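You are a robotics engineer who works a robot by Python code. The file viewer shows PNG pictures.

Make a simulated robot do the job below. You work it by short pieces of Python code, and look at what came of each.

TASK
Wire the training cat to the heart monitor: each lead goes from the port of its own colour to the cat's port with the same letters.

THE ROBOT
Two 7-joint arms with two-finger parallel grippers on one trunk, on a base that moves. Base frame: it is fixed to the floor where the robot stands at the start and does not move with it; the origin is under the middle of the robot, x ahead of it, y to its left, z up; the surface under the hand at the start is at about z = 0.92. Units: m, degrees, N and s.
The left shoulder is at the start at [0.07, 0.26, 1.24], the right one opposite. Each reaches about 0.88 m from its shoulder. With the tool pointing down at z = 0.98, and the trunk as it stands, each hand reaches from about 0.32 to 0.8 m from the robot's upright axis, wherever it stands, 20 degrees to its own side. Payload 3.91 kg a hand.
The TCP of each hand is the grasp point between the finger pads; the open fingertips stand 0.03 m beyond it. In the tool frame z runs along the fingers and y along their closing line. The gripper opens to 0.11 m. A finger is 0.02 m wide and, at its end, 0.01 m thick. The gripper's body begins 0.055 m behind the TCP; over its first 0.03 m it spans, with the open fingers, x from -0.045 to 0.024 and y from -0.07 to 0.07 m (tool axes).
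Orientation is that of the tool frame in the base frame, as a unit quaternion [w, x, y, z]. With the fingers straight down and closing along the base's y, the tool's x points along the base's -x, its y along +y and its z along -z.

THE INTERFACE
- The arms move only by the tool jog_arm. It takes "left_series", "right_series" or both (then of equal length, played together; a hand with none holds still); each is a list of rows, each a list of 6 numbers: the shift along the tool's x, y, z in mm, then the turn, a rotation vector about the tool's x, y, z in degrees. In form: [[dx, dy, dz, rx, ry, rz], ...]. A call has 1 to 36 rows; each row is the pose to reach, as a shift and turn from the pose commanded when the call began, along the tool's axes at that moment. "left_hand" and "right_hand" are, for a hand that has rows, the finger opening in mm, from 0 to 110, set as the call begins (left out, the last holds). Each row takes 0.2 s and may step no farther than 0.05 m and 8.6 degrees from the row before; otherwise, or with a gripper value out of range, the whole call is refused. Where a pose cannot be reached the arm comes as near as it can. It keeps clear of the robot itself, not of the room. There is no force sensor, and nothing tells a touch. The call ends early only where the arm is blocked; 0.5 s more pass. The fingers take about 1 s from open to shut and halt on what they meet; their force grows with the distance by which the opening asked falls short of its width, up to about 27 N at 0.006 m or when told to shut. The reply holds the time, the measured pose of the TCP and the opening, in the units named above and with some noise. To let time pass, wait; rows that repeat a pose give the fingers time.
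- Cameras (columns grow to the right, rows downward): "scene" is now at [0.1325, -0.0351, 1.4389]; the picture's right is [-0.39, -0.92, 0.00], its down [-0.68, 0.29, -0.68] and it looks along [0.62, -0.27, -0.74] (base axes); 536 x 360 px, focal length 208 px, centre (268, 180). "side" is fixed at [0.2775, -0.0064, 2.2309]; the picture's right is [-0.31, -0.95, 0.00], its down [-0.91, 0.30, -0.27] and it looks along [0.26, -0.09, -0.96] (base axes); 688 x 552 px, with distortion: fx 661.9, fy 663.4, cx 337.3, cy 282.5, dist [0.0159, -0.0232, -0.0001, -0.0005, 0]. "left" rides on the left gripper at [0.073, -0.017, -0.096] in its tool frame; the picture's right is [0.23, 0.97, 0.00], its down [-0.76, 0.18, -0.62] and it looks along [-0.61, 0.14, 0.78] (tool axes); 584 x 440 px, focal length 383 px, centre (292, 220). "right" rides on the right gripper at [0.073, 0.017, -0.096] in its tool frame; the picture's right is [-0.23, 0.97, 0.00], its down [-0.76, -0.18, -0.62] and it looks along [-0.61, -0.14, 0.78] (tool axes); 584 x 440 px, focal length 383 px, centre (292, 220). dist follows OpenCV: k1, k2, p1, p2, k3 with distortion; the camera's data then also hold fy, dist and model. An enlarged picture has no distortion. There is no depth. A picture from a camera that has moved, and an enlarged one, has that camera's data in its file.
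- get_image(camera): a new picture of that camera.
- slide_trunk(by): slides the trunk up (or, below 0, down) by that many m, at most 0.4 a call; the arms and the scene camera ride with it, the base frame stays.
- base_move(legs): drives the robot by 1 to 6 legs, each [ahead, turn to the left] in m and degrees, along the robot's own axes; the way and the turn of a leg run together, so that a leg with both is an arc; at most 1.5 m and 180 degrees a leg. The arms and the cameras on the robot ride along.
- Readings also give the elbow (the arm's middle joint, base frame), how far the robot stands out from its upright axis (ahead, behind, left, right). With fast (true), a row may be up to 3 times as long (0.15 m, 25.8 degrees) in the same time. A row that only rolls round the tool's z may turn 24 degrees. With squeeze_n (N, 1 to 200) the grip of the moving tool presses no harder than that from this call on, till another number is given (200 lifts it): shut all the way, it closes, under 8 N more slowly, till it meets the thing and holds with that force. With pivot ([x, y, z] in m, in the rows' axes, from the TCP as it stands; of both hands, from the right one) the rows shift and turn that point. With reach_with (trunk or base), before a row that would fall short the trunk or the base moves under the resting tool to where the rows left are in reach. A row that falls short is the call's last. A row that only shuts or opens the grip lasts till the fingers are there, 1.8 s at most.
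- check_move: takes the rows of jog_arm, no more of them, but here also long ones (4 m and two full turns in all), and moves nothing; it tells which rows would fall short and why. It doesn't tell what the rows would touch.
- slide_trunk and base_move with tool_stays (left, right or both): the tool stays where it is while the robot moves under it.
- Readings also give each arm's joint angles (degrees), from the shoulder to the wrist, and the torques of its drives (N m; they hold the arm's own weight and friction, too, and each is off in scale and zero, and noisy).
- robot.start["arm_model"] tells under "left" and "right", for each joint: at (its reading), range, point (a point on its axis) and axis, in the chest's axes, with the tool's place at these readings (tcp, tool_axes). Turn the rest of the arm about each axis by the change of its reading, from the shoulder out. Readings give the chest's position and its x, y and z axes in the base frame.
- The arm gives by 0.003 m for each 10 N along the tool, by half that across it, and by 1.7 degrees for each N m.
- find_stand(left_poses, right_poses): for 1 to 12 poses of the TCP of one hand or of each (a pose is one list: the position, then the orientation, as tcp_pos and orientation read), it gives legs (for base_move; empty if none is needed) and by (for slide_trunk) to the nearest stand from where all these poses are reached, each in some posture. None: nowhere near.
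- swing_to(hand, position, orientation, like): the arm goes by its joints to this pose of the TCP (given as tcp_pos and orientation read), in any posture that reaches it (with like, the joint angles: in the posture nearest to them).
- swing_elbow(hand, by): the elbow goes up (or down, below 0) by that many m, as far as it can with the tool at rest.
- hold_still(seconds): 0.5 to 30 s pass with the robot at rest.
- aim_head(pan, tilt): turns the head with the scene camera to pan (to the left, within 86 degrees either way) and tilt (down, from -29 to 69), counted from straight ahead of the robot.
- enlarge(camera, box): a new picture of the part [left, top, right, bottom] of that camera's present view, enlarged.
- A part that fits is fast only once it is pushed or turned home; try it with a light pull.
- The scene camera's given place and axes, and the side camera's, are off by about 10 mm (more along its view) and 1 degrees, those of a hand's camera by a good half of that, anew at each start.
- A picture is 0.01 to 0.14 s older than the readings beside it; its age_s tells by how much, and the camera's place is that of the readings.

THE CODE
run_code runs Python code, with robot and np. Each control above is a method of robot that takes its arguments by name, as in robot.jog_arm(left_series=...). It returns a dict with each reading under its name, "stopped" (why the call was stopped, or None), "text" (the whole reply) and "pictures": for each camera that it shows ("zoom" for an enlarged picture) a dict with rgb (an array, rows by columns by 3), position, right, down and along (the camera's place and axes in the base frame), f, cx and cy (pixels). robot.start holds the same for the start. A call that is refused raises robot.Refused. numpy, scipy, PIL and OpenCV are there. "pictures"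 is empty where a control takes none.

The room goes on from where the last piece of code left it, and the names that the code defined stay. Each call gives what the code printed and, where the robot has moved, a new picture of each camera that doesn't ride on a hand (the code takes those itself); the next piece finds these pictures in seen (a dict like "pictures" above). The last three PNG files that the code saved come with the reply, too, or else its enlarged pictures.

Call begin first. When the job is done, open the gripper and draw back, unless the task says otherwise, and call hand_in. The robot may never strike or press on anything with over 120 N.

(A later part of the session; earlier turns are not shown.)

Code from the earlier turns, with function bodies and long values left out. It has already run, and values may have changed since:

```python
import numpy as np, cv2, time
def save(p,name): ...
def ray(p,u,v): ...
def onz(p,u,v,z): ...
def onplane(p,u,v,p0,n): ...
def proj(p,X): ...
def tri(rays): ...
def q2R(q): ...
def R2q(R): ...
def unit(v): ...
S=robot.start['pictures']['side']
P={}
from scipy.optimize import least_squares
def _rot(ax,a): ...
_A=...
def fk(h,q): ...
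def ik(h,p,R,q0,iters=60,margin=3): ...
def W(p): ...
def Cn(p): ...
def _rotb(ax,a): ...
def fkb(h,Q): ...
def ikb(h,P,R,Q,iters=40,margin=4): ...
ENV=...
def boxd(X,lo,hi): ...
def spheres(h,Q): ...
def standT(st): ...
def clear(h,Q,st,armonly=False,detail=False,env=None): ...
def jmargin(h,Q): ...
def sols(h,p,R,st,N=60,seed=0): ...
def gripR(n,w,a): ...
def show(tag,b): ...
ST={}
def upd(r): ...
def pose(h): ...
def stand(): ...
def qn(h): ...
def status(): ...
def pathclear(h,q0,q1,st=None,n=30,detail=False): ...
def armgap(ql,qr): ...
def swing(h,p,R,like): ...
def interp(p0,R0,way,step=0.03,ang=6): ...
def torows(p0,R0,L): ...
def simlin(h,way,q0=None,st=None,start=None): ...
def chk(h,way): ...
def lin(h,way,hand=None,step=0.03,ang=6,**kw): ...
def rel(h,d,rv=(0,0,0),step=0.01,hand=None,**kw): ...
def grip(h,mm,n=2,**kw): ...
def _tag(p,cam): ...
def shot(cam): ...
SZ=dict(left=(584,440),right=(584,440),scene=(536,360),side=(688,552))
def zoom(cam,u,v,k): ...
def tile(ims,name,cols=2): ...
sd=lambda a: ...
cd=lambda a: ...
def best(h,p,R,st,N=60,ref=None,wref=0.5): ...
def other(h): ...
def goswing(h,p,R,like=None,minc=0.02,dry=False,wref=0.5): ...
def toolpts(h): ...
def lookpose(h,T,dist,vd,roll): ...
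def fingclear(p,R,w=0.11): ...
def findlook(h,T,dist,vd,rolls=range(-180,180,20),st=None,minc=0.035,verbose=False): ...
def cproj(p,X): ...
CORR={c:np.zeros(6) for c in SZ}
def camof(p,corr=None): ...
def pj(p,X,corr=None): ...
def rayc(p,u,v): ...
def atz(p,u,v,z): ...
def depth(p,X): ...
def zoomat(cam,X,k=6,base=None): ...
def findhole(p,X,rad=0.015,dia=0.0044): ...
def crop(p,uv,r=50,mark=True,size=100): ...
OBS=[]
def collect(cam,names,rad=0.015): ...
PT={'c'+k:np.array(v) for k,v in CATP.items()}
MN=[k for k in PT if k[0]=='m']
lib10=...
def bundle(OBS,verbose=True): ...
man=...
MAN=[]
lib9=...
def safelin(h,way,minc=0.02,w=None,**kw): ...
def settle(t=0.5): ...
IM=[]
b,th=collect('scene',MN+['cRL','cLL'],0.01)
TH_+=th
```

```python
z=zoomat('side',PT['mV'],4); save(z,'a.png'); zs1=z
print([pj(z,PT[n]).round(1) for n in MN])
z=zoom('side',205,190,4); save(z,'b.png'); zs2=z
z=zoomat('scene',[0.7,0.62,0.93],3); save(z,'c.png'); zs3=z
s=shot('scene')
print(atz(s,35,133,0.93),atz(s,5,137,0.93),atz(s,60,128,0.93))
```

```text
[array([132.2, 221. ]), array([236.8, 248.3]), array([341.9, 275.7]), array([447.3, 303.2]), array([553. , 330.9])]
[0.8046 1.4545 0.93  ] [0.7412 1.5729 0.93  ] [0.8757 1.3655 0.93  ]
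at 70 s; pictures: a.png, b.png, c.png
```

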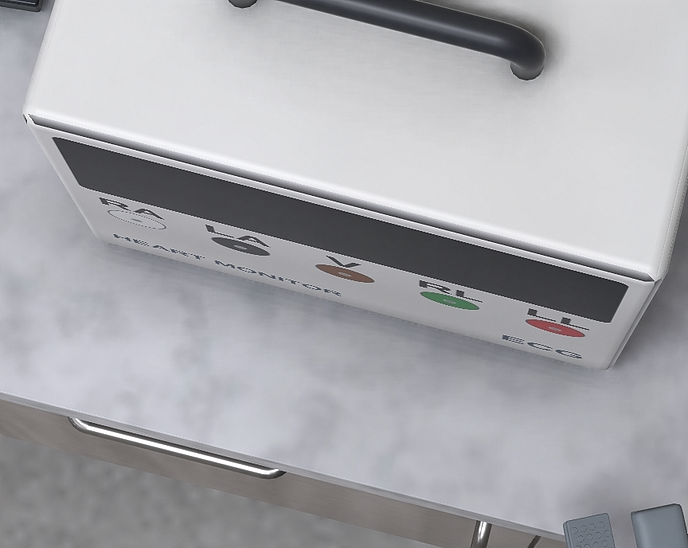

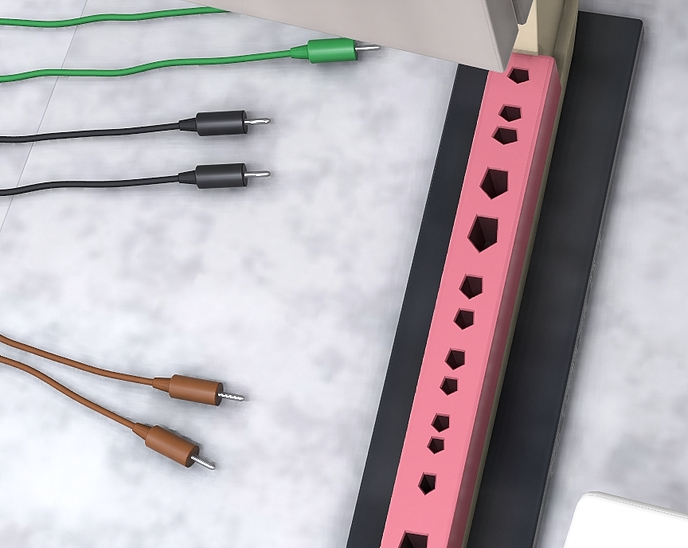

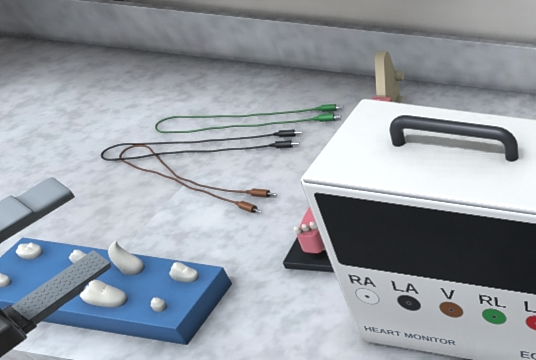

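```python
strip=lambda p:{k:v for k,v in p.items() if k!='rgb'}
for n,uv in zip(MN,[(137,219),(241,247),(345,274),(450,301),(555,328)]): OBS.append((n,strip(zs1),np.array(uv)+0.5,1.0))
bundle(OBS)
for n,a,b,c in [('g',(308,51),(380,47),(326,118)),('k1',(197,125),(271,121),(287,133)),('k2',(197,177),(270,174),(284,144)),('b1',(170,386),(245,398),(259,193)),('b2',(148,437),(215,466),(246,206))]:
    A=atz(zs2,*a,0.9265); B=atz(zs2,*b,0.9265); print(n,A,B,np.linalg.norm(B-A).round(4),np.degrees(np.arctan2(*(B-A)[[1,0]])).round(1),atz(zs3,*c,0.9265))
Sx=shot('side'); Sx['dist']=None
def tr(*obs): 
    X,e=tri([rayc(p,*uv) for p,uv in obs]); return X,np.round(e,4)
print('pinkbase',tr((Sx,(199,292)),(zs3,(284,262))))
print('ramus',tr((Sx,(261,104)),(zs3,(383,52))))
print('pinkfront teeth',tr((Sx,(218,282)),(zs3,(305,226))))
print('tray corner',tr((Sx,(167,305)),(zs3,(225,268))), tr((Sx,(148,349)),(zs3,(180,328))))
print('fang',tr((Sx,(93,291)),(zs3,(116,241))))
print('mon top',tr((Sx,(243,326)),(zs3,(303,180))),tr((Sx,(264,245)),(zs3,(362,100))))
print('pink back top',tr((zs2,(510,55)),(zs3,(376,98))))
for uv in [(421,283),(398,369)]: print(atz(Sx,*uv,1.19))
for uv in [(39,167),(57,160),(69,133),(3,312),(22,266),(243,298),(280,125),(606,489),(640,167),(200,393)]: print(uv,atz(Sx,*uv,0.922))
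```

```text
cLA [0.649  0.1844 0.9568] [1.4 1.9 2.5]
cLL [ 0.688  -0.0391  0.9567] [1.3 1.  2.1]
cRL [0.6676 0.029  0.957 ] [1.1 0.9 1.7]
cV [0.7278 0.1172 0.9566] [1.3 1.  1.9]
mLA [0.4264 0.266  1.026 ] [1.2 1.  0.9]
mLL [0.4242 0.1158 1.0256] [1.2 0.9 0.9]
mRA [0.4272 0.3162 1.026 ] [1.2 1.3 1. ]
mRL [0.4249 0.1657 1.0257] [1.2 0.9 0.9]
mV [0.4257 0.2158 1.0259] [1.1 0.9 0.9]
left [-0.4 -2.3  3.4] [ 0.18 -0.23 -0.03] [1.3 1.4 2.3]
right [-5.2  6.7 -3.3] [-0.11 -0.34 -0.32] [0.9 1.3 1.5]
scene [-0.2  3.9  0.7] [-0.13  0.68 -0.8 ] [3.8 4.9 3.5]
side [-0.2 -2.7 -9.2] [0.53 0.09 0.01] [7.4 8.  5.3]
res rms 0.23 []
view rms 0.28 0.05
g [0.8751 0.6175 0.9265] [0.8871 0.5793 0.9265] 0.04 -72.6 [0.8785 0.6057 0.9265]
k1 [0.8169 0.6634 0.9265] [0.829  0.6245 0.9265] 0.0407 -72.8 [0.8232 0.6524 0.9265]
k2 [0.7868 0.6537 0.9265] [0.7981 0.6154 0.9265] 0.0399 -73.6 [0.7928 0.6422 0.9265]
b1 [0.666  0.6298 0.9265] [0.669  0.5888 0.9265] 0.0411 -85.9 [0.6678 0.6192 0.9265]
b2 [0.6355 0.6321 0.9265] [0.6283 0.5925 0.9265] 0.0403 -100.3 [0.6363 0.6232 0.9265]
pinkbase (array([0.5267, 0.4998, 0.9407]), array([0.0009, 0.0009]))
ramus (array([0.9008, 0.4686, 1.0625]), array([0.0083, 0.0083]))
pinkfront teeth (array([0.539 , 0.4525, 1.008 ]), array([0.0006, 0.0006]))
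tray corner (array([0.4786, 0.545 , 0.9729]), array([0.0001, 0.0001])) (array([0.3885, 0.5572, 0.9596]), array([0.0013, 0.0013]))
fang (array([0.4675, 0.6784, 1.0083]), array([0.0042, 0.0042]))
mon top (array([0.4325, 0.3452, 1.1931]), array([0.0004, 0.0004])) (array([0.576 , 0.3482, 1.1908]), array([0.0015, 0.0015]))
pink back top (array([0.8668, 0.4906, 0.9907]), array([0.001, 0.001]))
[0.5733 0.0795 1.19  ]
[0.4248 0.0862 1.19  ]
(39, 167) [0.7184 0.9294 0.922 ]
(57, 160) [0.7437 0.8971 0.922 ]
(69, 133) [0.8123 0.8946 0.922 ]
(3, 312) [0.3941 0.883  0.922 ]
(22, 266) [0.4962 0.8817 0.922 ]
(243, 298) [0.5397 0.4137 0.922 ]
(280, 125) [0.9434 0.444  0.922 ]
(606, 489) [ 0.3428 -0.3612  0.922 ]
(640, 167) [ 1.0321 -0.3491  0.922 ]
(200, 393) [0.3325 0.4426 0.922 ]
at 70 s; pictures: none, as the robot has not moved
```

```python
ENV.clear(); ENV.update(dict(counter=([0.328,-0.365,0],[1.05,3,0.92]),splash=([1.015,-0.365,0.9],[1.1,3,1.03]),wall=([1.035,-3,0],[2,3,3]),
 monitor=([0.424,0.081,0.9],[0.577,0.35,1.195]),handle=([0.485,0.14,1.19],[0.515,0.29,1.24]),cabinet=([0.60,0.345,1.43],[1.1,3,2.4]),
 pinkbase=([0.525,0.41,0.9],[0.945,0.535,0.942]),pink=([0.525,0.435,0.9],[0.9,0.505,1.005]),ramus=([0.86,0.44,0.9],[0.97,0.52,1.08]),tray=([0.383,0.54,0.9],[0.495,0.88,0.97]),teeth=([0.39,0.57,0.9],[0.48,0.87,1.012]),
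 cat=([0.755,-0.06,0.9],[0.89,0.32,0.99]),ports=([0.615,-0.06,0.9],[0.755,0.28,0.958]),pc=([0.68,1.2,0.9],[1.0,1.8,1.45])))
PT['cRA']=np.array([0.6515,0.253,0.9568])
NM=unit([1,-0.015,0]); DOWN=np.array([0,0,-1.])
lib11=r'''
AG=35; ZC=0.92
def hv(az): return np.array([cd(az),sd(az),0.])
def pickpose(c,az,a=None,back=0.0025,gap=0.0005):
    a=a or AG; R=gripR(hv(az),[0,0,-1],a); corner=np.array([c[0],c[1],ZC+gap])-back*hv(az)
    return corner-R@np.array([-0.01,0,0.03]),R
def plugintool(a=None):
    p,R=pickpose([0,0],0,a); return R.T@(np.array([0,0,ZC+0.0065])-p),R.T@hv(0)
def monpose(n,roll,gap=0.0,a=None):
    R=gripR(NM,[0,sd(roll),-cd(roll)],a or AG); return PT[n]-NM*(0.0135+0.013+gap)-R@plugintool(a)[0],R
def catpose(n,az,gap=0.0,a=None):
    R=gripR(DOWN,hv(az),a or AG); return PT[n]-DOWN*(0.0135+0.013+gap)-R@plugintool(a)[0],R
def score(h,poses,st,N=14):
    # poses: list of alternatives; returns best (score,index,q)
    Rs,ts=standT(st); m=_A[h]['rng']; rng=np.random.default_rng(0); K=len(poses)
    Q=rng.uniform([-20,0,-120,40,-60,-80,-160],[110,90,10,130,60,80,160],(N*K,7))
    P=np.repeat(np.array([Rs.T@(p-ts) for p,R in poses]),N,0); RR=np.repeat(np.array([Rs.T@R for p,R in poses]),N,0)
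    Q,ok=ikb(h,P,RR,Q,iters=30); ok&=Q[:,2]<40
    if not ok.any(): return (-1,None,None,0,0)
    idx=np.where(ok)[0]; Q=Q[ok]; c=clear(h,Q,st,armonly=True); j=jmargin(h,Q); s=np.minimum(c/0.06,j/30)
    i=np.argmax(s); return (s[i],idx[i]//N,Q[i],c[i],j[i])
def search(tasks,stands,top=6):
    out=[]
    for st in stands:
        res=[]
        for h,ps in tasks:
            res.append(score(h,ps,st))
            if res[-1][0]<0.2: break
        else: out.append((min(r[0] for r in res),st,res))
    out.sort(key=lambda x:-x[0])
    for s,st,res in out[:top]:
        print('%.2f'%s,st,' | '.join('#%d c%.3f j%.0f %s'%(r[1],r[3],r[4],np.round(r[2]).astype(int).tolist()) for r in res))
    return out
'''
open('lib11.py','w').write(lib11); exec(lib11)
print(plugintool())
def toolclear(h,p,R):
    L,r=toolpts(h); X=p+L@R.T; return {k:round(float((boxd(X,*b)-r).min()),3) for k,b in ENV.items() if (boxd(X,*b)-r).min()<0.04}
for az in (-90,-100,-110,-120): print(az,toolclear('left',*catpose('cLA',az,-0.013)))
import itertools
t=time.time()
tasks=[('left',[catpose('cLA',az,0.02) for az in (-100,-110)]),('left',[pickpose([0.791,0.641],-73.6)]),('left',[monpose('mLA',ro,0.02) for ro in (-90,-70,-50,-30)])]
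out=search(tasks,[(x,y,hd,z) for x in (0.02,-0.06) for y in (0.4,0.5,0.6,0.7) for hd in (-75,-55,-35,-15) for z in (1.25,1.4)])
print(time.time()-t)
```

```text
(array([-0.0037,  0.    ,  0.0286]), array([0.5736, 0.    , 0.8192]))
-90 {'monitor': 0.001}
-100 {'monitor': 0.009}
-110 {'monitor': 0.018, 'cat': 0.039}
-120 {'monitor': 0.029, 'cat': 0.037}
0.24 (-0.06, 0.7, -75, 1.4) #1 c0.040 j32 [75, 48, -101, 34, -39, 35, 57] | #0 c0.059 j30 [-36, 58, 27, 49, -32, 36, -142] | #0 c0.020 j7 [3, 4, -37, 96, 77, -7, -95]
3.6851797103881836
at 70 s; pictures: none, as the robot has not moved
```

```python
stands=[(x,y,hd,z) for x in (0.03,-0.08,-0.2) for y in (0.3,0.45,0.6,0.75) for hd in (-60,-40,-20,0) for z in (1.25,1.4)]
RES=[]
for tk in tasks:
    RES.append({st:score(tk[0],tk[1],st)[0] for st in stands})
for x in (0.03,-0.08,-0.2):
  for z in (1.25,1.4):
    print('x',x,'z',z,' cols hd -60,-40,-20,0: cat,pick,mon')
    for y in (0.3,0.45,0.6,0.75):
        print('  y',y,' | '.join(' '.join(('%.1f'%R_[(x,y,hd,z)] if R_[(x,y,hd,z)]>0 else ' - ') for R_ in RES) for hd in (-60,-40,-20,0)))
```

```text
x 0.03 z 1.25  cols hd -60,-40,-20,0: cat,pick,mon
  y 0.3 0.8 0.3  -  | 0.9 1.0  -  | 0.8 1.0  -  | 0.3  -   - 
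  y 0.45 0.9 0.7  -  | 0.9 1.0  -  | 0.6 1.0  -  |  -  1.0  - 
  y 0.6 0.9 1.0  -  | 0.7 1.0  -  |  -  1.0  -  |  -  1.0  - 
  y 0.75 0.8 1.0  -  |  -  1.0 0.3 |  -  1.0  -  |  -   -   - 
x 0.03 z 1.4  cols hd -60,-40,-20,0: cat,pick,mon
  y 0.3 0.5  -   -  | 0.7  -   -  | 0.8  -   -  | 0.4  -   - 
  y 0.45 0.9 0.5  -  | 0.8 1.0  -  | 0.6 1.0  -  |  -   -   - 
  y 0.6 0.8 0.8  -  | 0.7 1.0  -  |  -  1.0  -  |  -   -   - 
  y 0.75 0.4 1.0  -  |  -  1.0 0.1 |  -  1.0  -  |  -   -   - 
x -0.08 z 1.25  cols hd -60,-40,-20,0: cat,pick,mon
  y 0.3 0.7  -   -  | 0.5  -   -  | 0.2  -   -  |  -   -  0.5
  y 0.45 0.7 0.7  -  | 0.5 1.0  -  |  -   -  0.3 |  -   -  0.6
  y 0.6 0.6 1.0 0.0 |  -  1.0 0.1 |  -   -  0.5 |  -   -   - 
  y 0.75  -  1.0 0.3 |  -  1.0 0.6 |  -   -   -  |  -   -   - 
x -0.08 z 1.4  cols hd -60,-40,-20,0: cat,pick,mon
  y 0.3 0.9  -  0.3 | 0.8  -  0.5 | 0.2  -  0.2 |  -   -  0.8
  y 0.45 0.7  -   -  | 0.6  -   -  |  -   -  0.5 |  -   -  0.6
  y 0.6 0.6 1.0 0.2 |  -   -  0.4 |  -   -  0.4 |  -   -   - 
  y 0.75  -  1.0 0.5 |  -   -  0.4 |  -   -   -  |  -   -   - 
x -0.2 z 1.25  cols hd -60,-40,-20,0: cat,pick,mon
  y 0.3 0.2  -   -  |  -   -   -  |  -   -  0.5 |  -   -  1.1
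  y 0.45 0.1  -   -  |  -   -  0.5 |  -   -  1.1 |  -   -  0.8
  y 0.6  -   -  0.7 |  -   -  0.9 |  -   -  0.8 |  -   -   - 
  y 0.75  -   -  0.7 |  -   -  0.9 |  -   -   -  |  -   -   - 
x -0.2 z 1.4  cols hd -60,-40,-20,0: cat,pick,mon
  y 0.3 0.5  -  0.7 |  -   -  1.0 |  -   -  1.3 |  -   -  1.5
  y 0.45  -   -  0.9 |  -   -  1.1 |  -   -  1.2 |  -   -  0.7
  y 0.6  -   -  1.0 |  -   -  1.0 |  -   -  0.6 |  -   -   - 
  y 0.75  -   -  1.0 |  -   -  0.7 |  -   -   -  |  -   -   -
at 70 s; pictures: none, as the robot has not moved
```

```python
ENV['exam']=([-2,-0.6,0],[-0.68,1.1,1.0]); ENV['counter2']=([-2,-2,0],[1.0,-0.95,1.2])
lib12=r'''
def clear(h,Q,st,armonly=False,detail=False,env=None):
    C,r=spheres(h,np.atleast_2d(Q)); 
    if armonly: C=C[:,:9]; r=r[:9]
    Rs,ts=standT(st); X=C@Rs.T+ts
    D={k:(boxd(X,*b)-r).min(1) for k,b in (env or ENV).items()}
    D['trunk']=(boxd(C[:,2:],[-0.13,-0.13,-1],[0.11,0.13,0.05])-r[2:]).min(1)+0.02
    D['head']=(np.linalg.norm(C[:,1:]-[0.05,0,0.23],axis=-1)-0.12-r[1:]).min(1)
    if detail: return D
    return np.min(list(D.values()),0)
def fkw(h,q,st=None):
    Rs,ts=standT(st or stand()); tp,tR,_,_=fk(h,q); return Rs@tp+ts,Rs@tR
def fullclear(h,Q,st,w=0.11):
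    Q=np.atleast_2d(Q); D=clear(h,Q,st,detail=True); D={k:float(v.min()) for k,v in D.items() if k not in('trunk','head')}
    D['fingers']=min(fingclear(*fkw(h,q,st),w) for q in Q); k=min(D,key=D.get); return round(float(D[k]),3),k
def goq(h,q,minc=0.03,dry=False):
    Q=np.linspace(qn(h),q,25); c=fullclear(h,Q,stand(),ST[h+'_gripper_width']); g=armgap(Q,qn('right')) if h=='left' else armgap(qn('left'),Q)
    p,R=fkw(h,q); print('goq',h,p,c,'gap %.3f'%g)
    if dry or c[0]<minc or g<0.02: print(' not moved'); return False
    swing(h,p,R,q); return True
def legsto(x,y,hd,rev=None):
    s=stand(); d=np.array([x-s[0],y-s[1]]); L=float(np.linalg.norm(d)); a=np.degrees(np.arctan2(d[1],d[0])); wr=lambda t:float((t+180)%360-180)
    if L<0.01: return [[0,wr(hd-s[2])]]
    f=abs(wr(a-s[2]))+abs(wr(hd-a)); b=abs(wr(a+180-s[2]))+abs(wr(hd-a-180))
    if rev is None: rev=b<f
    if rev: a+=180; L=-L
    return [l for l in [[0,wr(a-s[2])],[L,0],[0,wr(hd-a)]] if abs(l[0])>0.004 or abs(l[1])>0.4]
def sweep(legs):
    x,y,hd,z=stand(); out=[(x,y,hd,z)]
    for d,t in legs:
        n=int(max(abs(d)/0.04,abs(t)/5))+1
        for i in range(n):
            hd+=t/n/2; x+=d/n*cd(hd); y+=d/n*sd(hd); hd+=t/n/2; out.append((x,y,hd,z))
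    return out
def drive(legs,minc=0.04,dry=False,**kw):
    sw=sweep(legs); c={h:min(fullclear(h,qn(h),s,ST[h+'_gripper_width']) for s in sw) for h in('left','right')}; xm=max(s[0] for s in sw)
    print('drive',np.round(legs,3).tolist(),'->',np.round(sw[-1],3),c)
    if dry or min(v[0] for v in c.values())<minc or xm>0.036 or min(s[0] for s in sw)<-0.33: print(' not moved'); return False
    r=upd(robot.base_move(legs=[[float(a),float(b)] for a,b in legs],**kw)); print(' at',np.round(stand(),3)); return not r.get('stopped')
'''
open('lib12.py','w').write(lib12); exec(lib12)
TUCK=dict(left=np.array([0,18,-15,128,0,-45,-90.]),right=np.array([0,18,-15,128,0,-45,-90.]))
for h in TUCK: print(fkw(h,TUCK[h])); goq(h,TUCK[h],dry=True)
```

```text
(array([0.4176, 0.2091, 1.1292]), array([[ 0.2706,  0.1133,  0.956 ],
       [ 0.9152, -0.3383, -0.219 ],
       [ 0.2986,  0.9342, -0.1953]]))
goq left [0.4176 0.2091 1.1292] (-0.024, 'fingers') gap 0.142
 not moved
(array([ 0.4121, -0.2191,  1.1293]), array([[ 0.2471, -0.1218,  0.9613],
       [-0.9219, -0.3352,  0.1945],
       [ 0.2985, -0.9342, -0.1951]]))
goq right [ 0.4121 -0.2191  1.1293] (0.063, 'fingers') gap 0.430
 not moved
at 70 s; pictures: none, as the robot has not moved
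```

```python
for q in ([10,25,-20,132,0,-100,-90],[20,25,-25,135,-10,-100,-90],[25,25,-25,135,0,-85,-90],[-10,20,-15,130,0,-90,-90]):
    q=np.array(q,float)
    for h in ('left','right'):
        goq(h,q,dry=True)
    print(fkw('left',q)[1][:,2])
print(qn('left'),qn('right'))
```

```text
goq left [0.3719 0.2875 1.0825] (-0.03, 'fingers') gap 0.169
 not moved
goq right [ 0.3644 -0.2962  1.0825] (0.038, 'fingers') gap 0.430
 not moved
[ 0.6396  0.186  -0.7458]
goq left [0.4016 0.2461 1.1544] (-0.043, 'fingers') gap 0.164
 not moved
goq right [ 0.3952 -0.2556  1.1545] (0.049, 'fingers') gap 0.430
 not moved
[ 0.7885  0.1397 -0.599 ]
goq left [0.4422 0.2233 1.2347] (-0.037, 'fingers') gap 0.193
 not moved
goq right [ 0.4363 -0.2339  1.2347] (0.053, 'fingers') gap 0.430
 not moved
[ 0.9329 -0.0337 -0.3585]
goq left [0.2792 0.2765 0.9644] (0.011, 'fingers') gap 0.141
 not moved
goq right [ 0.2721 -0.2829  0.9645] (-0.01, 'fingers') gap 0.430
 not moved
[ 0.4779  0.0996 -0.8727]
[ -4.9  97.4 -65.1 119.3  67.9   7.7 -42.8] [  0.4   3.3 -60.9 104.9  35.5  -6.7 -86.1]
at 70 s; pictures: none, as the robot has not moved
```

```python
drive([[-0.1,0]])
TQ=np.array([35,22,-20,135,0,-70,-90.])
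ok=goq('left',TQ) and goq('right',TQ)
status(); print(ST['stands out'])
if ok: drive(legsto(-0.2,0.453,-30,rev=False),dry=True)
```

```text
drive [[-0.1, 0.0]] -> [-0.221  0.003 -0.732  1.392] {'left': (0.149, 'fingers'), 'right': (0.073, 'fingers')}
 at [-0.219  0.003 -0.819  1.392]
goq left [0.3673 0.2117 1.3859] (0.026, 'fingers') gap 0.233
 not moved
stand [-0.219  0.003 -0.819  1.392] t 71.9
left [0.2016 0.4987 1.2011] z [ 0.944 -0.329  0.025] x [0.295 0.876 0.382] w 0.11 q [-5.0, 98.0, -65.0, 120.0, 68.0, 8.0, -43.0] clr 0.261
right [0.2203 0.061  1.0592] z [0.904 0.42  0.075] x [ 0.427 -0.89  -0.163] w 0.11 q [0.0, 3.0, -61.0, 105.0, 36.0, -7.0, -86.0] clr 0.023
[0.473, 0.284, 0.707, 0.332]
at 72 s; pictures: scene, side
```

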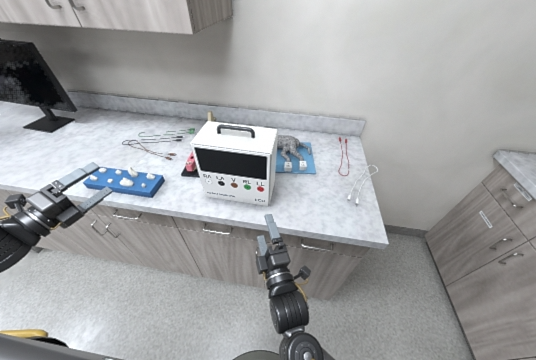

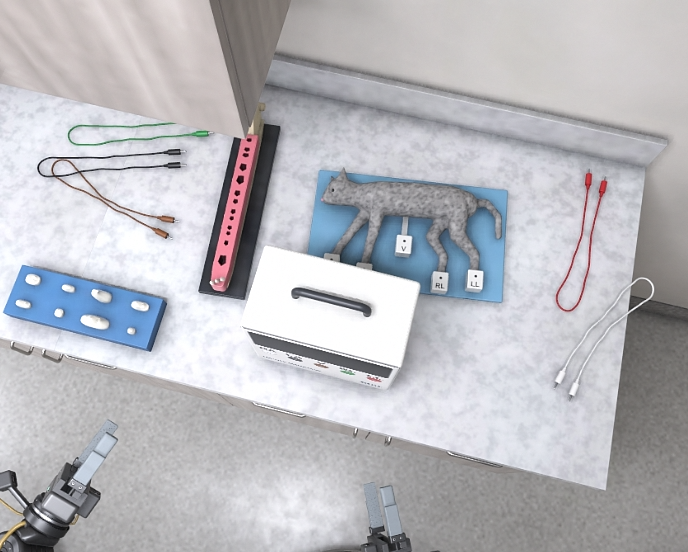

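```python
p,R=pose('left'); safelin('left',[(np.array([0.25,0.45,1.36]),R)])
p,R=pose('right'); safelin('right',[(np.array([0.28,-0.1,1.33]),R)])
ok=goq('left',TQ) and goq('right',TQ)
status(); print(ST['stands out'])
if ok: drive(legsto(-0.2,0.453,-30,rev=False),dry=True)
```

```text
OFF left 0.0031 0.3 time: 73.6
left_tcp_pos: [0.4483, 0.2511, 1.361]
left_orientation: [0.616, 0.691, 0.097, 0.366]
left_gripper_width: 0.11
left_joint angles: [0.9, 116.7, -49.5, 133.9, 56.0, -8.4, -30.9]
left_joint torques: [6.19, 16.41, 4.47, -0.92, 1.88, 0.3, -0.09]
left_elbow: [0.2166, 0.584, 1.5406]
right_tcp_pos: [0.2174, -0.0656, 1.0605]
right_orientation: [0.529, -0.406, 0.544, -0.508]
right_gripper_width: 0
goq left [0.3648 0.2112 1.3857] (0.076, 'fingers') gap 0.272
goq right [ 0.3593 -0.224   1.3837] (0.203, 'fingers') gap 0.272
stand [-0.222  0.004 -0.827  1.393] t 82.5
left [0.3657 0.2117 1.3847] z [ 0.987 -0.144  0.074] x [0.092 0.873 0.479] w 0.11 q [118.0, 34.0, -117.0, 136.0, -76.0, -85.0, 71.0] clr 0.159
right [ 0.3595 -0.2241  1.3853] z [0.991 0.116 0.071] x [ 0.067 -0.871  0.487] w 0.11 q [35.0, 23.0, -20.0, 135.0, -0.0, -70.0, -89.0] clr 0.233
[0.623, 0.284, 0.524, 0.47]
drive [[0.0, 88.04], [0.449, 0.0], [0.0, -117.213]] -> [ -0.2     0.453 -30.      1.393] {'left': (0.106, 'fingers'), 'right': (0.062, 'monitor')}
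 not moved
at 82 s; pictures: scene, side
```

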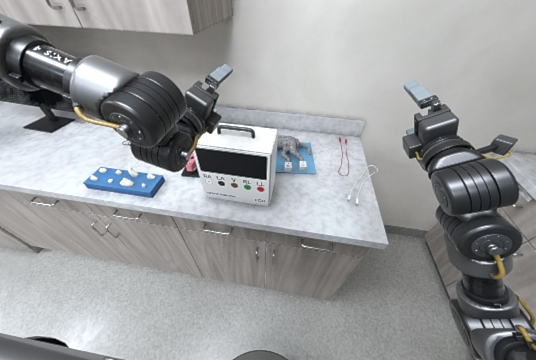

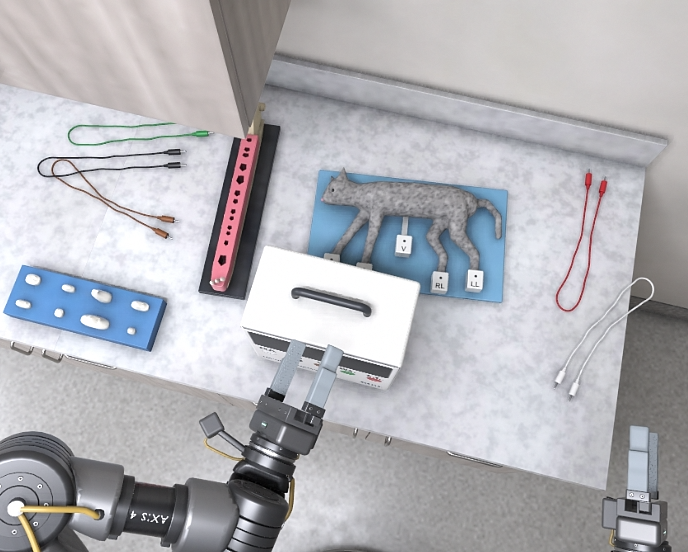

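```python
print(ST['left_elbow'])
r=upd(robot.swing_elbow(hand='left',by=-0.4)); print(r['text'][:200]); status(); print(ST['left_elbow'],ST['stands out'])
```

```text
[0.3649, 0.2979, 1.534]
time: 83.2
left_tcp_pos: [0.4228, -0.0145, 1.3845]
left_orientation: [0.567, 0.671, 0.124, 0.462]
left_gripper_width: 0.11
left_joint angles: [111.6, 36.2, -107.1, 135.8, -83.2, -84.7, 69.5]
left_join
stand [-0.221  0.004 -0.827  1.393] t 83.2
left [0.3662 0.2118 1.3845] z [ 0.987 -0.145  0.069] x [0.095 0.873 0.479] w 0.11 q [112.0, 36.0, -107.0, 136.0, -83.0, -85.0, 70.0] clr 0.159
right [ 0.36   -0.2229  1.3841] z [0.991 0.117 0.069] x [ 0.069 -0.872  0.485] w 0.11 q [35.0, 23.0, -20.0, 135.0, -0.0, -70.0, -89.0] clr 0.233
[0.3765, 0.303, 1.5018] [0.623, 0.284, 0.533, 0.469]
at 83 s; pictures: scene, side
```

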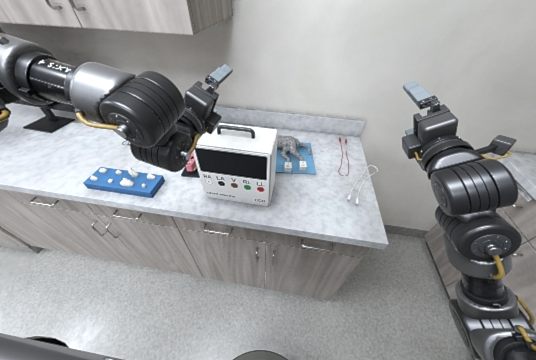

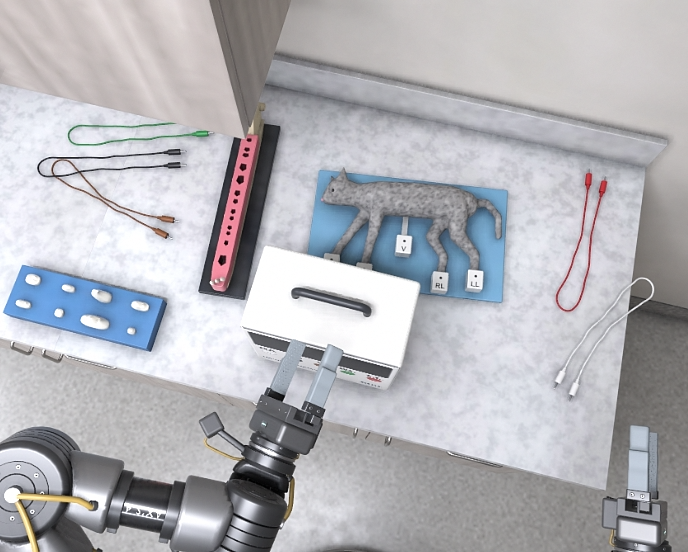

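```python
drive(legsto(-0.2,0.453,-30,rev=False)); status()
def fam(h,p,R,st,n=6):
    Q=sols(h,p,R,st,80); Q=Q[Q[:,2]<60]
    if not len(Q): print('  none'); return
    ez=fkb(h,Q)[2][:,3,2]+st[3]; o=np.argsort(ez); c=clear(h,Q,st,armonly=True)
    for i in o[np.unique(np.linspace(0,len(Q)-1,n).astype(int))]: print('  ',Q[i].round().astype(int).tolist(),'ez %.2f c %.3f jm %.0f'%(ez[i],c[i],jmargin(h,Q[i])[0]))
print('pick'); fam('left',*pickpose([0.791,0.641],-73.6),(0.03,0.32,-30,1.25))
print('cat'); fam('left',*catpose('cLA',-110),(0.03,0.32,-30,1.3))
for ro in (-30,-60,-90): print('mon',ro); fam('left',*monpose('mLA',ro),(-0.2,0.453,-30,1.39),4)
```

```text
drive [[0.0, 88.104], [0.45, 0.0], [0.0, -117.276]] -> [ -0.2     0.453 -30.      1.393] {'left': (0.107, 'fingers'), 'right': (0.063, 'monitor')}
STOPPED: stopped in leg 3: the robot was blocked (the scanner: something stands in the base's way); the commanded pose is now the measured one
 at [-0.184  0.447 31.484  1.392]
stand [-0.184  0.447 31.484  1.392] t 96.2
left [0.1998 0.9361 1.3865] z [0.912 0.404 0.069] x [-0.384  0.786  0.485] w 0.11 q [112.0, 36.0, -107.0, 136.0, -84.0, -85.0, 70.0] clr 0.249
right [0.4287 0.5655 1.3835] z [0.777 0.626 0.07 ] x [ 0.522 -0.702  0.484] w 0.11 q [35.0, 22.0, -20.0, 135.0, -0.0, -70.0, -90.0] clr 0.076
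pick
   [46, 60, -100, 6, 79, 80, -40] ez 1.09 c 0.011 jm 4
   [62, 67, -140, 24, 77, 53, -47] ez 1.15 c 0.058 jm 7
   [63, 48, 55, 10, 80, -111, -4] ez 1.16 c 0.058 jm 4
   [51, 75, -63, 46, -56, 53, -155] ez 1.18 c 0.058 jm 17
   [63, 80, -91, 56, -24, 57, -130] ez 1.21 c 0.058 jm 42
   [89, 79, -137, 58, 15, 58, -102] ez 1.23 c 0.058 jm 10
cat
   [64, 36, -54, 79, -80, 0, 44] ez 1.18 c 0.055 jm 4
   [65, 37, -56, 79, -79, 2, 45] ez 1.18 c 0.055 jm 5
   [66, 37, -58, 80, -77, 3, 45] ez 1.19 c 0.056 jm 7
   [85, 41, -96, 86, -51, 17, 58] ez 1.27 c 0.054 jm 33
   [90, 41, -106, 87, -43, 19, 62] ez 1.29 c 0.050 jm 41
   [106, 33, -142, 90, -12, 25, 78] ez 1.37 c -0.013 jm 5
mon -30
   [18, -1, -43, 102, 70, -53, -168] ez 1.04 c 0.087 jm 4
   [58, 19, -79, 101, -80, -90, 19] ez 1.20 c 0.098 jm 4
   [62, 26, -95, 106, -21, -88, -25] ez 1.22 c 0.105 jm 27
   [93, -7, -143, 101, -77, -58, 83] ez 1.38 c 0.110 jm 4
mon -60
   [5, 3, -29, 106, 30, -36, -121] ez 1.02 c 0.079 jm 26
   [0, -19, -3, 107, 8, -33, -137] ez 1.03 c -0.048 jm 4
   [53, 24, -113, 101, 80, -61, -82] ez 1.17 c 0.106 jm 4
   [88, 8, -143, 106, -37, -88, 64] ez 1.35 c 0.110 jm 4
mon -90
   [0, 0, -20, 98, 14, -8, -92] ez 1.01 c 0.067 jm 23
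   [-2, -17, 4, 99, -10, -8, -105] ez 1.03 c -0.031 jm 6
   [35, 25, -94, 92, 72, -29, -60] ez 1.10 c 0.076 jm 12
   [77, 4, -143, 94, -63, -108, 115] ez 1.28 c 0.076 jm 4
at 96 s; pictures: scene, side
```

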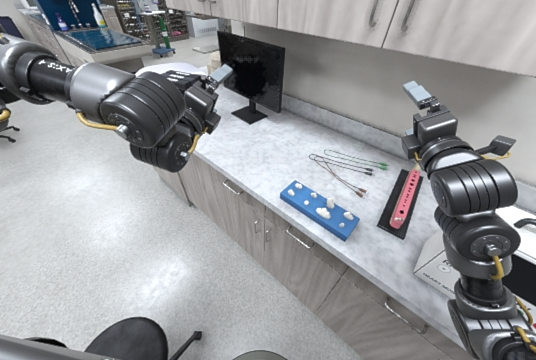

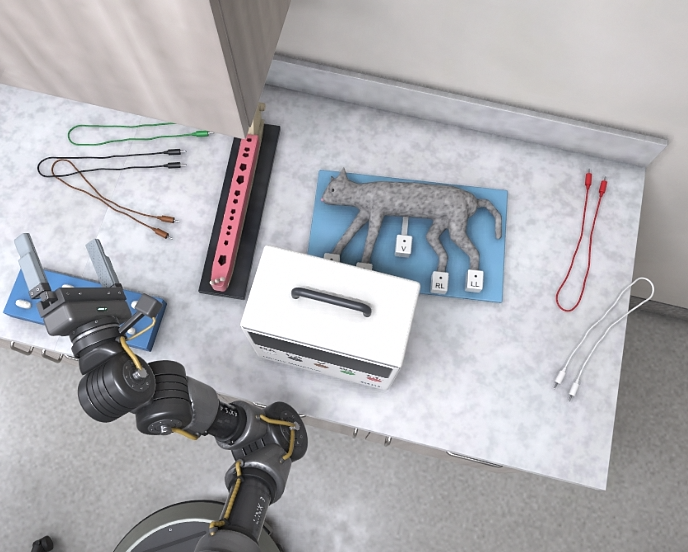

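```python
ims=[]; SP=[]
for pan,tilt in [(30,68),(70,60),(86,45)]:
    upd(robot.aim_head(pan=pan,tilt=tilt)); p=shot('scene'); SP.append(p)
ims=SP+[cv2.resize(shot('left')['rgb'],(478,360))]
tile(ims,'a.png')
s=shot('side'); print('caster',atz(s,40,543,0.04))
a=np.asarray(S['rgb'])[500:552,0:120]; b=s['rgb'][500:552,0:120]; tile([cv2.resize(a,None,fx=3,fy=3),cv2.resize(b,None,fx=3,fy=3)],'b.png')
```

```text
caster [-0.1648  0.99    0.04  ]
at 100 s; pictures: scene, side, a.png, b.png
```

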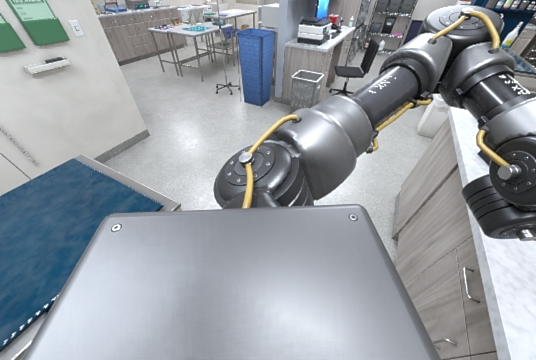

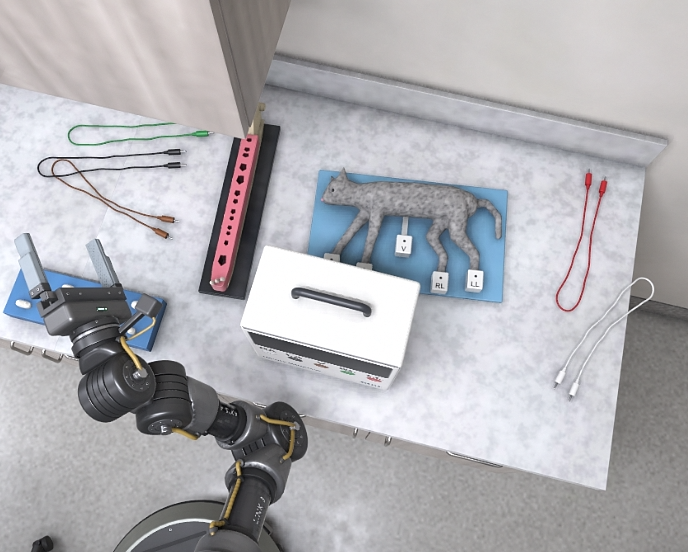

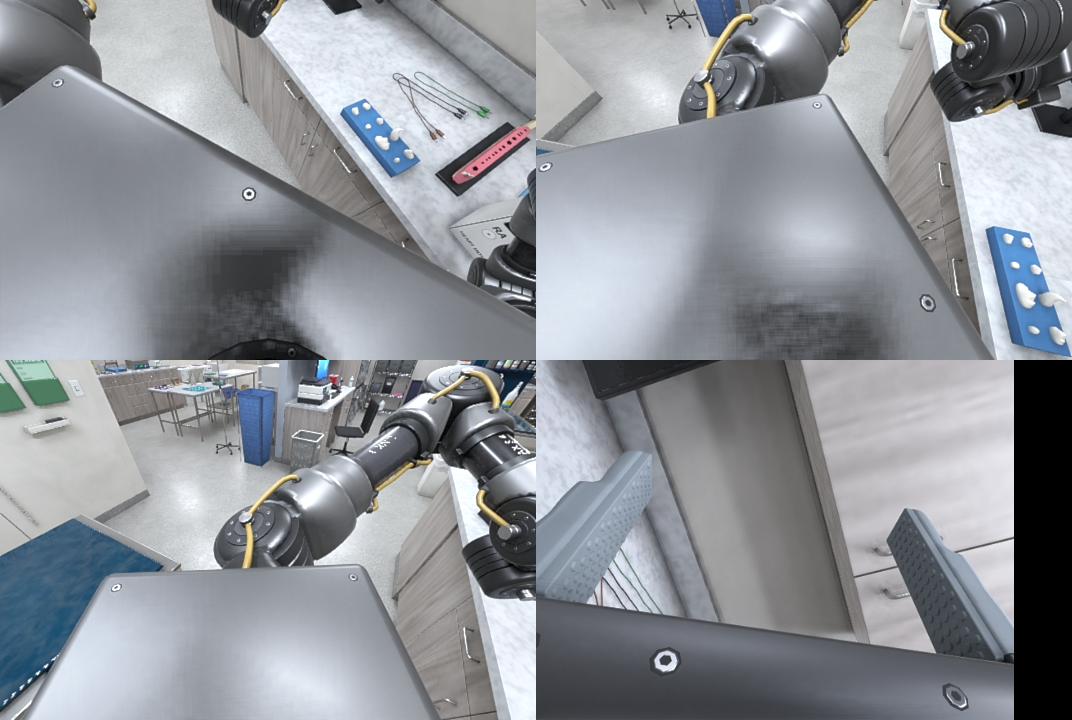

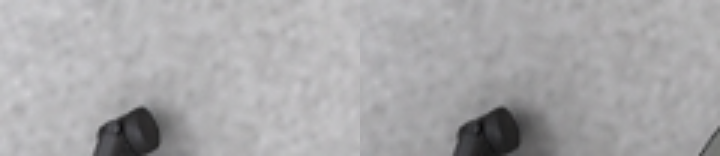

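```python
upd(robot.aim_head(pan=10,tilt=45)); p=shot('scene')
for z in (0.45,0.55): print('seat edge',z,[atz(p,*uv,z)[:2].round(3).tolist() for uv in [(90,352),(110,324),(140,318),(163,333),(168,355)]])
print('caster',atz(p,198,335,0.04))
st=stand()
o=findlook('left',[-0.3,0.8,0.3],0.95,[-0.4,-0.2,-1],verbose=True)
status()
```

```text
seat edge 0.45 [[-0.48, 1.145], [-0.386, 1.187], [-0.286, 1.11], [-0.244, 0.978], [-0.268, 0.893]]
seat edge 0.55 [[-0.445, 1.091], [-0.359, 1.13], [-0.267, 1.059], [-0.229, 0.939], [-0.251, 0.861]]
caster [-0.1703  0.9734  0.04  ]
-40 ([102, 39, -128, 129, -71, -18, -1], 'arm 0.283 jm 13 all 0.283')
-20 ([100, 51, -122, 130, -65, -18, -32], 'arm 0.301 jm 14 all 0.301')
0 ([87, 62, -103, 125, -67, -10, -63], 'arm 0.331 jm 17 all 0.314')
20 ([82, 66, -97, 118, -64, 2, -90], 'arm 0.340 jm 20 all 0.331')
40 ([93, 63, -114, 110, -56, 17, -113], 'arm 0.332 jm 28 all 0.332')
60 ([96, 57, -123, 100, -54, 32, -135], 'arm 0.324 jm 24 all 0.316')
80 ([97, 48, -130, 90, -56, 46, -158], 'arm 0.313 jm 14 all 0.299')
stand [-0.184  0.447 31.479  1.392] t 102.0
left [0.1998 0.9361 1.3865] z [0.912 0.404 0.069] x [-0.384  0.786  0.485] w 0.11 q [112.0, 36.0, -107.0, 136.0, -84.0, -85.0, 70.0] clr 0.249
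right [0.4287 0.5655 1.3835] z [0.777 0.626 0.07 ] x [ 0.522 -0.702  0.484] w 0.11 q [35.0, 22.0, -20.0, 135.0, -0.0, -70.0, -90.0] clr 0.076
at 102 s; pictures: scene, side
```

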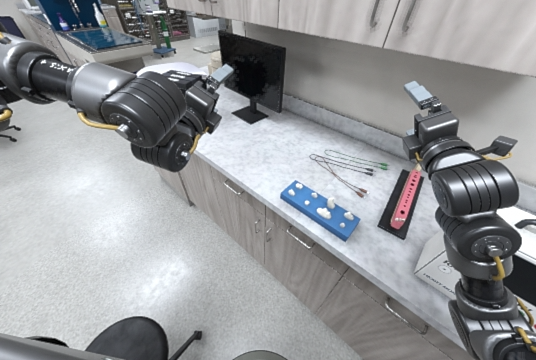

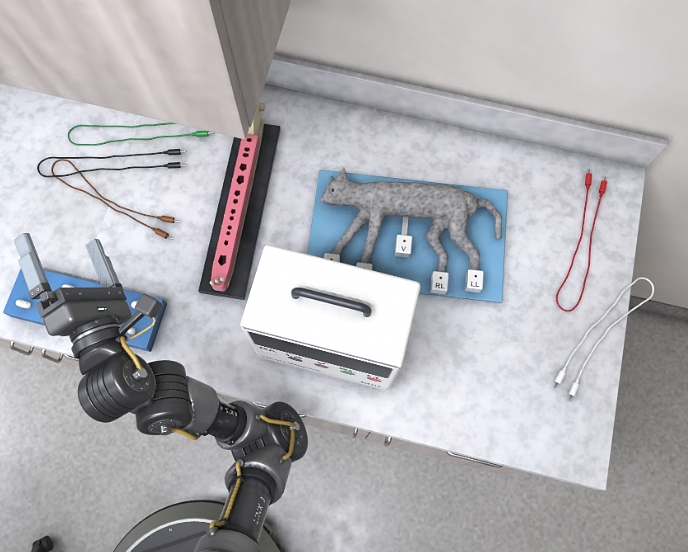

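```python
p,R=lookpose('left',[-0.3,0.8,0.3],0.95,[-0.4,-0.2,-1],20)
safelin('left',[(p,R)]); status()
a=shot('left'); save(a,'a.png')
```

```text
NOT MOVED False {} fing 0.311 gap 0.338 [  91.   65. -109.  119.  -58.    3.  -90.] left hand would fall short: row 2, 3, 4, 5, 6, 7, 8, 9, 10, 11, 12, 13, 14, 15 (row 2: joint 3, 5 at its end (1 is at the shoulder); short by 0.023 m and 7.0 degrees; another posture of the arm reaches the last pose; with reach_with the robot looks for a place from which the rows are in reach)
stand [-0.184  0.447 31.479  1.392] t 102.0
left [0.1998 0.9361 1.3865] z [0.912 0.404 0.069] x [-0.384  0.786  0.485] w 0.11 q [112.0, 36.0, -107.0, 136.0, -84.0, -85.0, 70.0] clr 0.249
right [0.4287 0.5655 1.3835] z [0.777 0.626 0.07 ] x [ 0.522 -0.702  0.484] w 0.11 q [35.0, 22.0, -20.0, 135.0, -0.0, -70.0, -90.0] clr 0.076
at 102 s; pictures: scene, side, a.png
```

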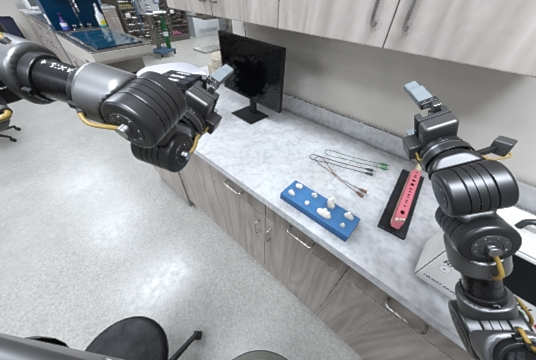

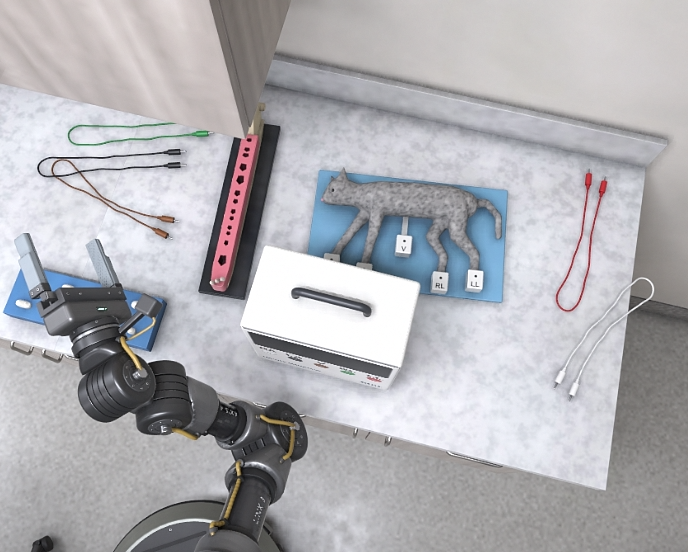

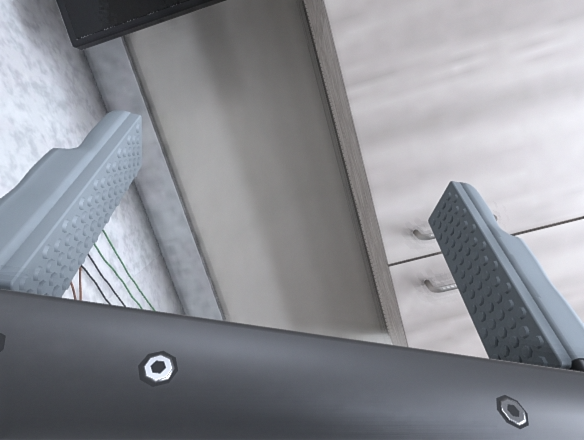

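```python
goq('left',np.array([82,66,-97,118,-64,2,-90.])); status()
a=shot('left'); save(a,'a.png')
```

```text
goq left [-0.0116  0.9583  1.0599] (0.266, 'fingers') gap 0.345
stand [-0.184  0.447 31.479  1.392] t 105.6
left [-0.0109  0.9578  1.0602] z [ 0.177 -0.271 -0.946] x [ 0.924 -0.284  0.254] w 0.11 q [81.0, 66.0, -96.0, 118.0, -64.0, 2.0, -90.0] clr 0.334
right [0.4285 0.5655 1.3836] z [0.776 0.626 0.069] x [ 0.523 -0.701  0.485] w 0.11 q [35.0, 22.0, -20.0, 135.0, 0.0, -70.0, -90.0] clr 0.075
at 106 s; pictures: scene, side, a.png
```

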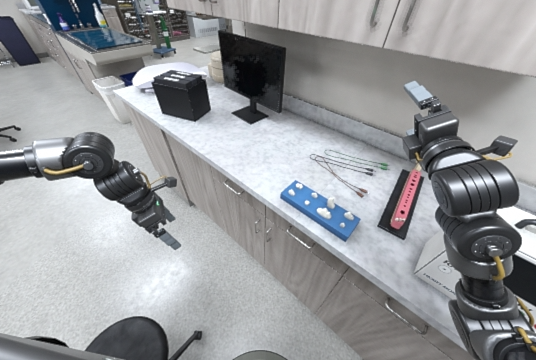

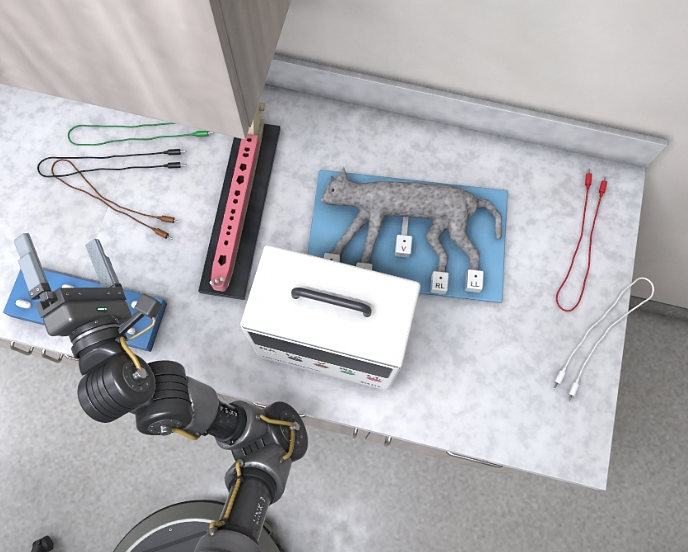

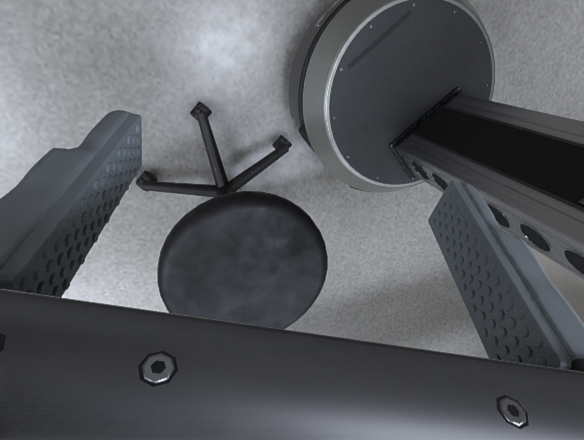

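```python
for uv in [(283,145),(200,111),(147,181),(225,190)]: print(uv,atz(a,*uv,0.04))
c=np.array(stand()[:2])
for uv in [(290,100),(300,135),(295,60),(312,20)]:
    X=atz(a,*uv,0.08); print(X,np.linalg.norm(X[:2]-c))
save(zoom('left',295,140,3),'a.png')
```

```text
(283, 145) [-0.299   0.7597  0.04  ]
(200, 111) [-0.1577  0.9803  0.04  ]
(147, 181) [-0.3263  1.1738  0.04  ]
(225, 190) [-0.4039  0.9604  0.04  ]
[-0.1631  0.7302  0.08  ] 0.2840829927020484
[-0.2669  0.7129  0.08  ] 0.2784891530008786
[-0.0619  0.7031  0.08  ] 0.2840165319853218
[0.0277 0.6458 0.08  ] 0.2907711559807666
at 106 s; pictures: a.png
```

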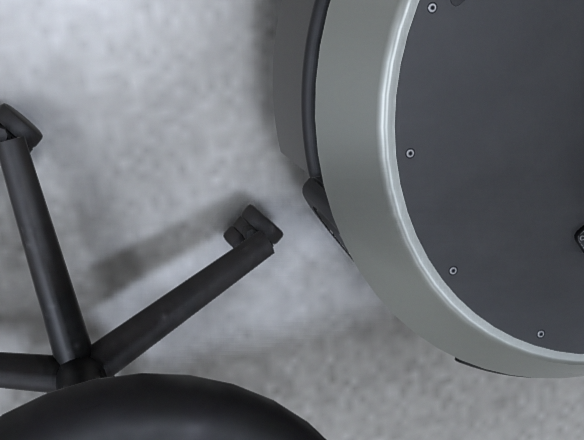

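```python
p0=dict(P[(85,40)]); p0['cam']='scene'
print('exam corner',tr((p0,(208,133)),(SP[2],(180,205))), tr((p0,(110,110)),(SP[2],(78,156))))
CAST=np.array([[-0.299,0.76],[-0.158,0.98]])
ok=drive([[-0.14,0]])
if ok: drive([[0,-45]])
status()
```

```text
exam corner (array([-0.7189,  0.8505,  0.9311]), array([0.0003, 0.0003])) (array([-1.5245,  0.8578,  0.8774]), array([0.0273, 0.0273]))
drive [[-0.14, 0.0]] -> [-0.304  0.374 31.479  1.392] {'left': (0.319, 'fingers'), 'right': (0.075, 'monitor')}
 at [-0.303  0.374 31.484  1.393]
drive [[0, -45]] -> [ -0.303   0.374 -13.516   1.393] {'left': (0.132, 'fingers'), 'right': (0.143, 'fingers')}
 at [ -0.304   0.372 -13.555   1.393]
stand [ -0.304   0.372 -13.555   1.393] t 110.5
left [0.1794 0.6131 1.0597] z [-0.065 -0.316 -0.947] x [ 0.453 -0.854  0.254] w 0.11 q [81.0, 66.0, -95.0, 118.0, -64.0, 2.0, -90.0] clr 0.164
right [0.2124 0.024  1.3825] z [ 0.992 -0.108  0.069] x [-0.128 -0.866  0.483] w 0.11 q [35.0, 22.0, -20.0, 135.0, 0.0, -70.0, -89.0] clr 0.231
at 111 s; pictures: scene, side
```

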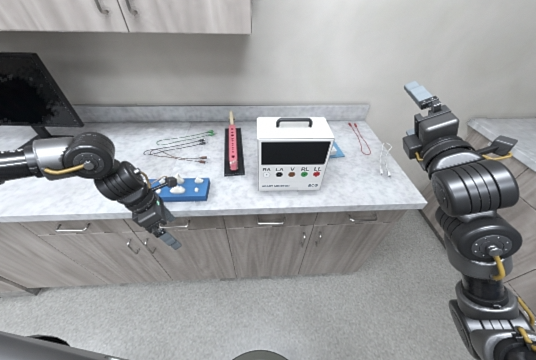

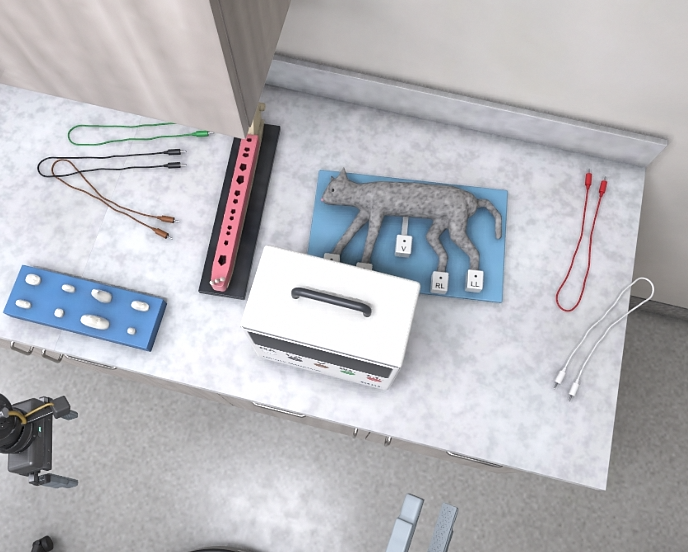

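```python
ENV['exam']=([-2,-0.6,0],[-0.70,0.87,0.95])
pk,Rk=pickpose([0.7905,0.641],-73.6)
for st in [(0.03,0.29,-20,1.27),(0.03,0.29,-30,1.27),(0.03,0.29,-30,1.22),(0.03,0.34,-25,1.27),(0.03,0.38,-25,1.3)]:
    show(st,best('left',pk,Rk,st))
ok=safelin('left',[(np.array([0.35,0.7,1.27]),Rk)]); status()
```

```text
(0.03, 0.29, -20, 1.27) ([72, 58, -101, 32, -35, 68, -141], 'arm 0.058 jm 30 all 0.033')
(0.03, 0.29, -30, 1.27) ([57, 77, -88, 46, -27, 64, -136], 'arm 0.058 jm 36 all 0.033')
(0.03, 0.29, -30, 1.22) ([79, 82, -108, 53, -26, 63, -131], 'arm 0.058 jm 39 all 0.033')
(0.03, 0.34, -25, 1.27) ([72, 71, -105, 56, -14, 55, -122], 'arm 0.058 jm 42 all 0.033')
(0.03, 0.38, -25, 1.3) ([73, 68, -116, 58, 2, 50, -111], 'arm 0.059 jm 31 all 0.033')
stand [ -0.303   0.373 -13.543   1.392] t 113.0
left [0.3507 0.6985 1.2687] z [ 0.229 -0.787 -0.573] x [ 0.163 -0.549  0.82 ] w 0.11 q [91.0, 74.0, -81.0, 83.0, -58.0, 39.0, -127.0] clr 0.218
right [0.2133 0.0232 1.383 ] z [ 0.992 -0.108  0.069] x [-0.128 -0.866  0.483] w 0.11 q [35.0, 22.0, -20.0, 135.0, 0.0, -70.0, -90.0] clr 0.231
at 113 s; pictures: scene, side
```

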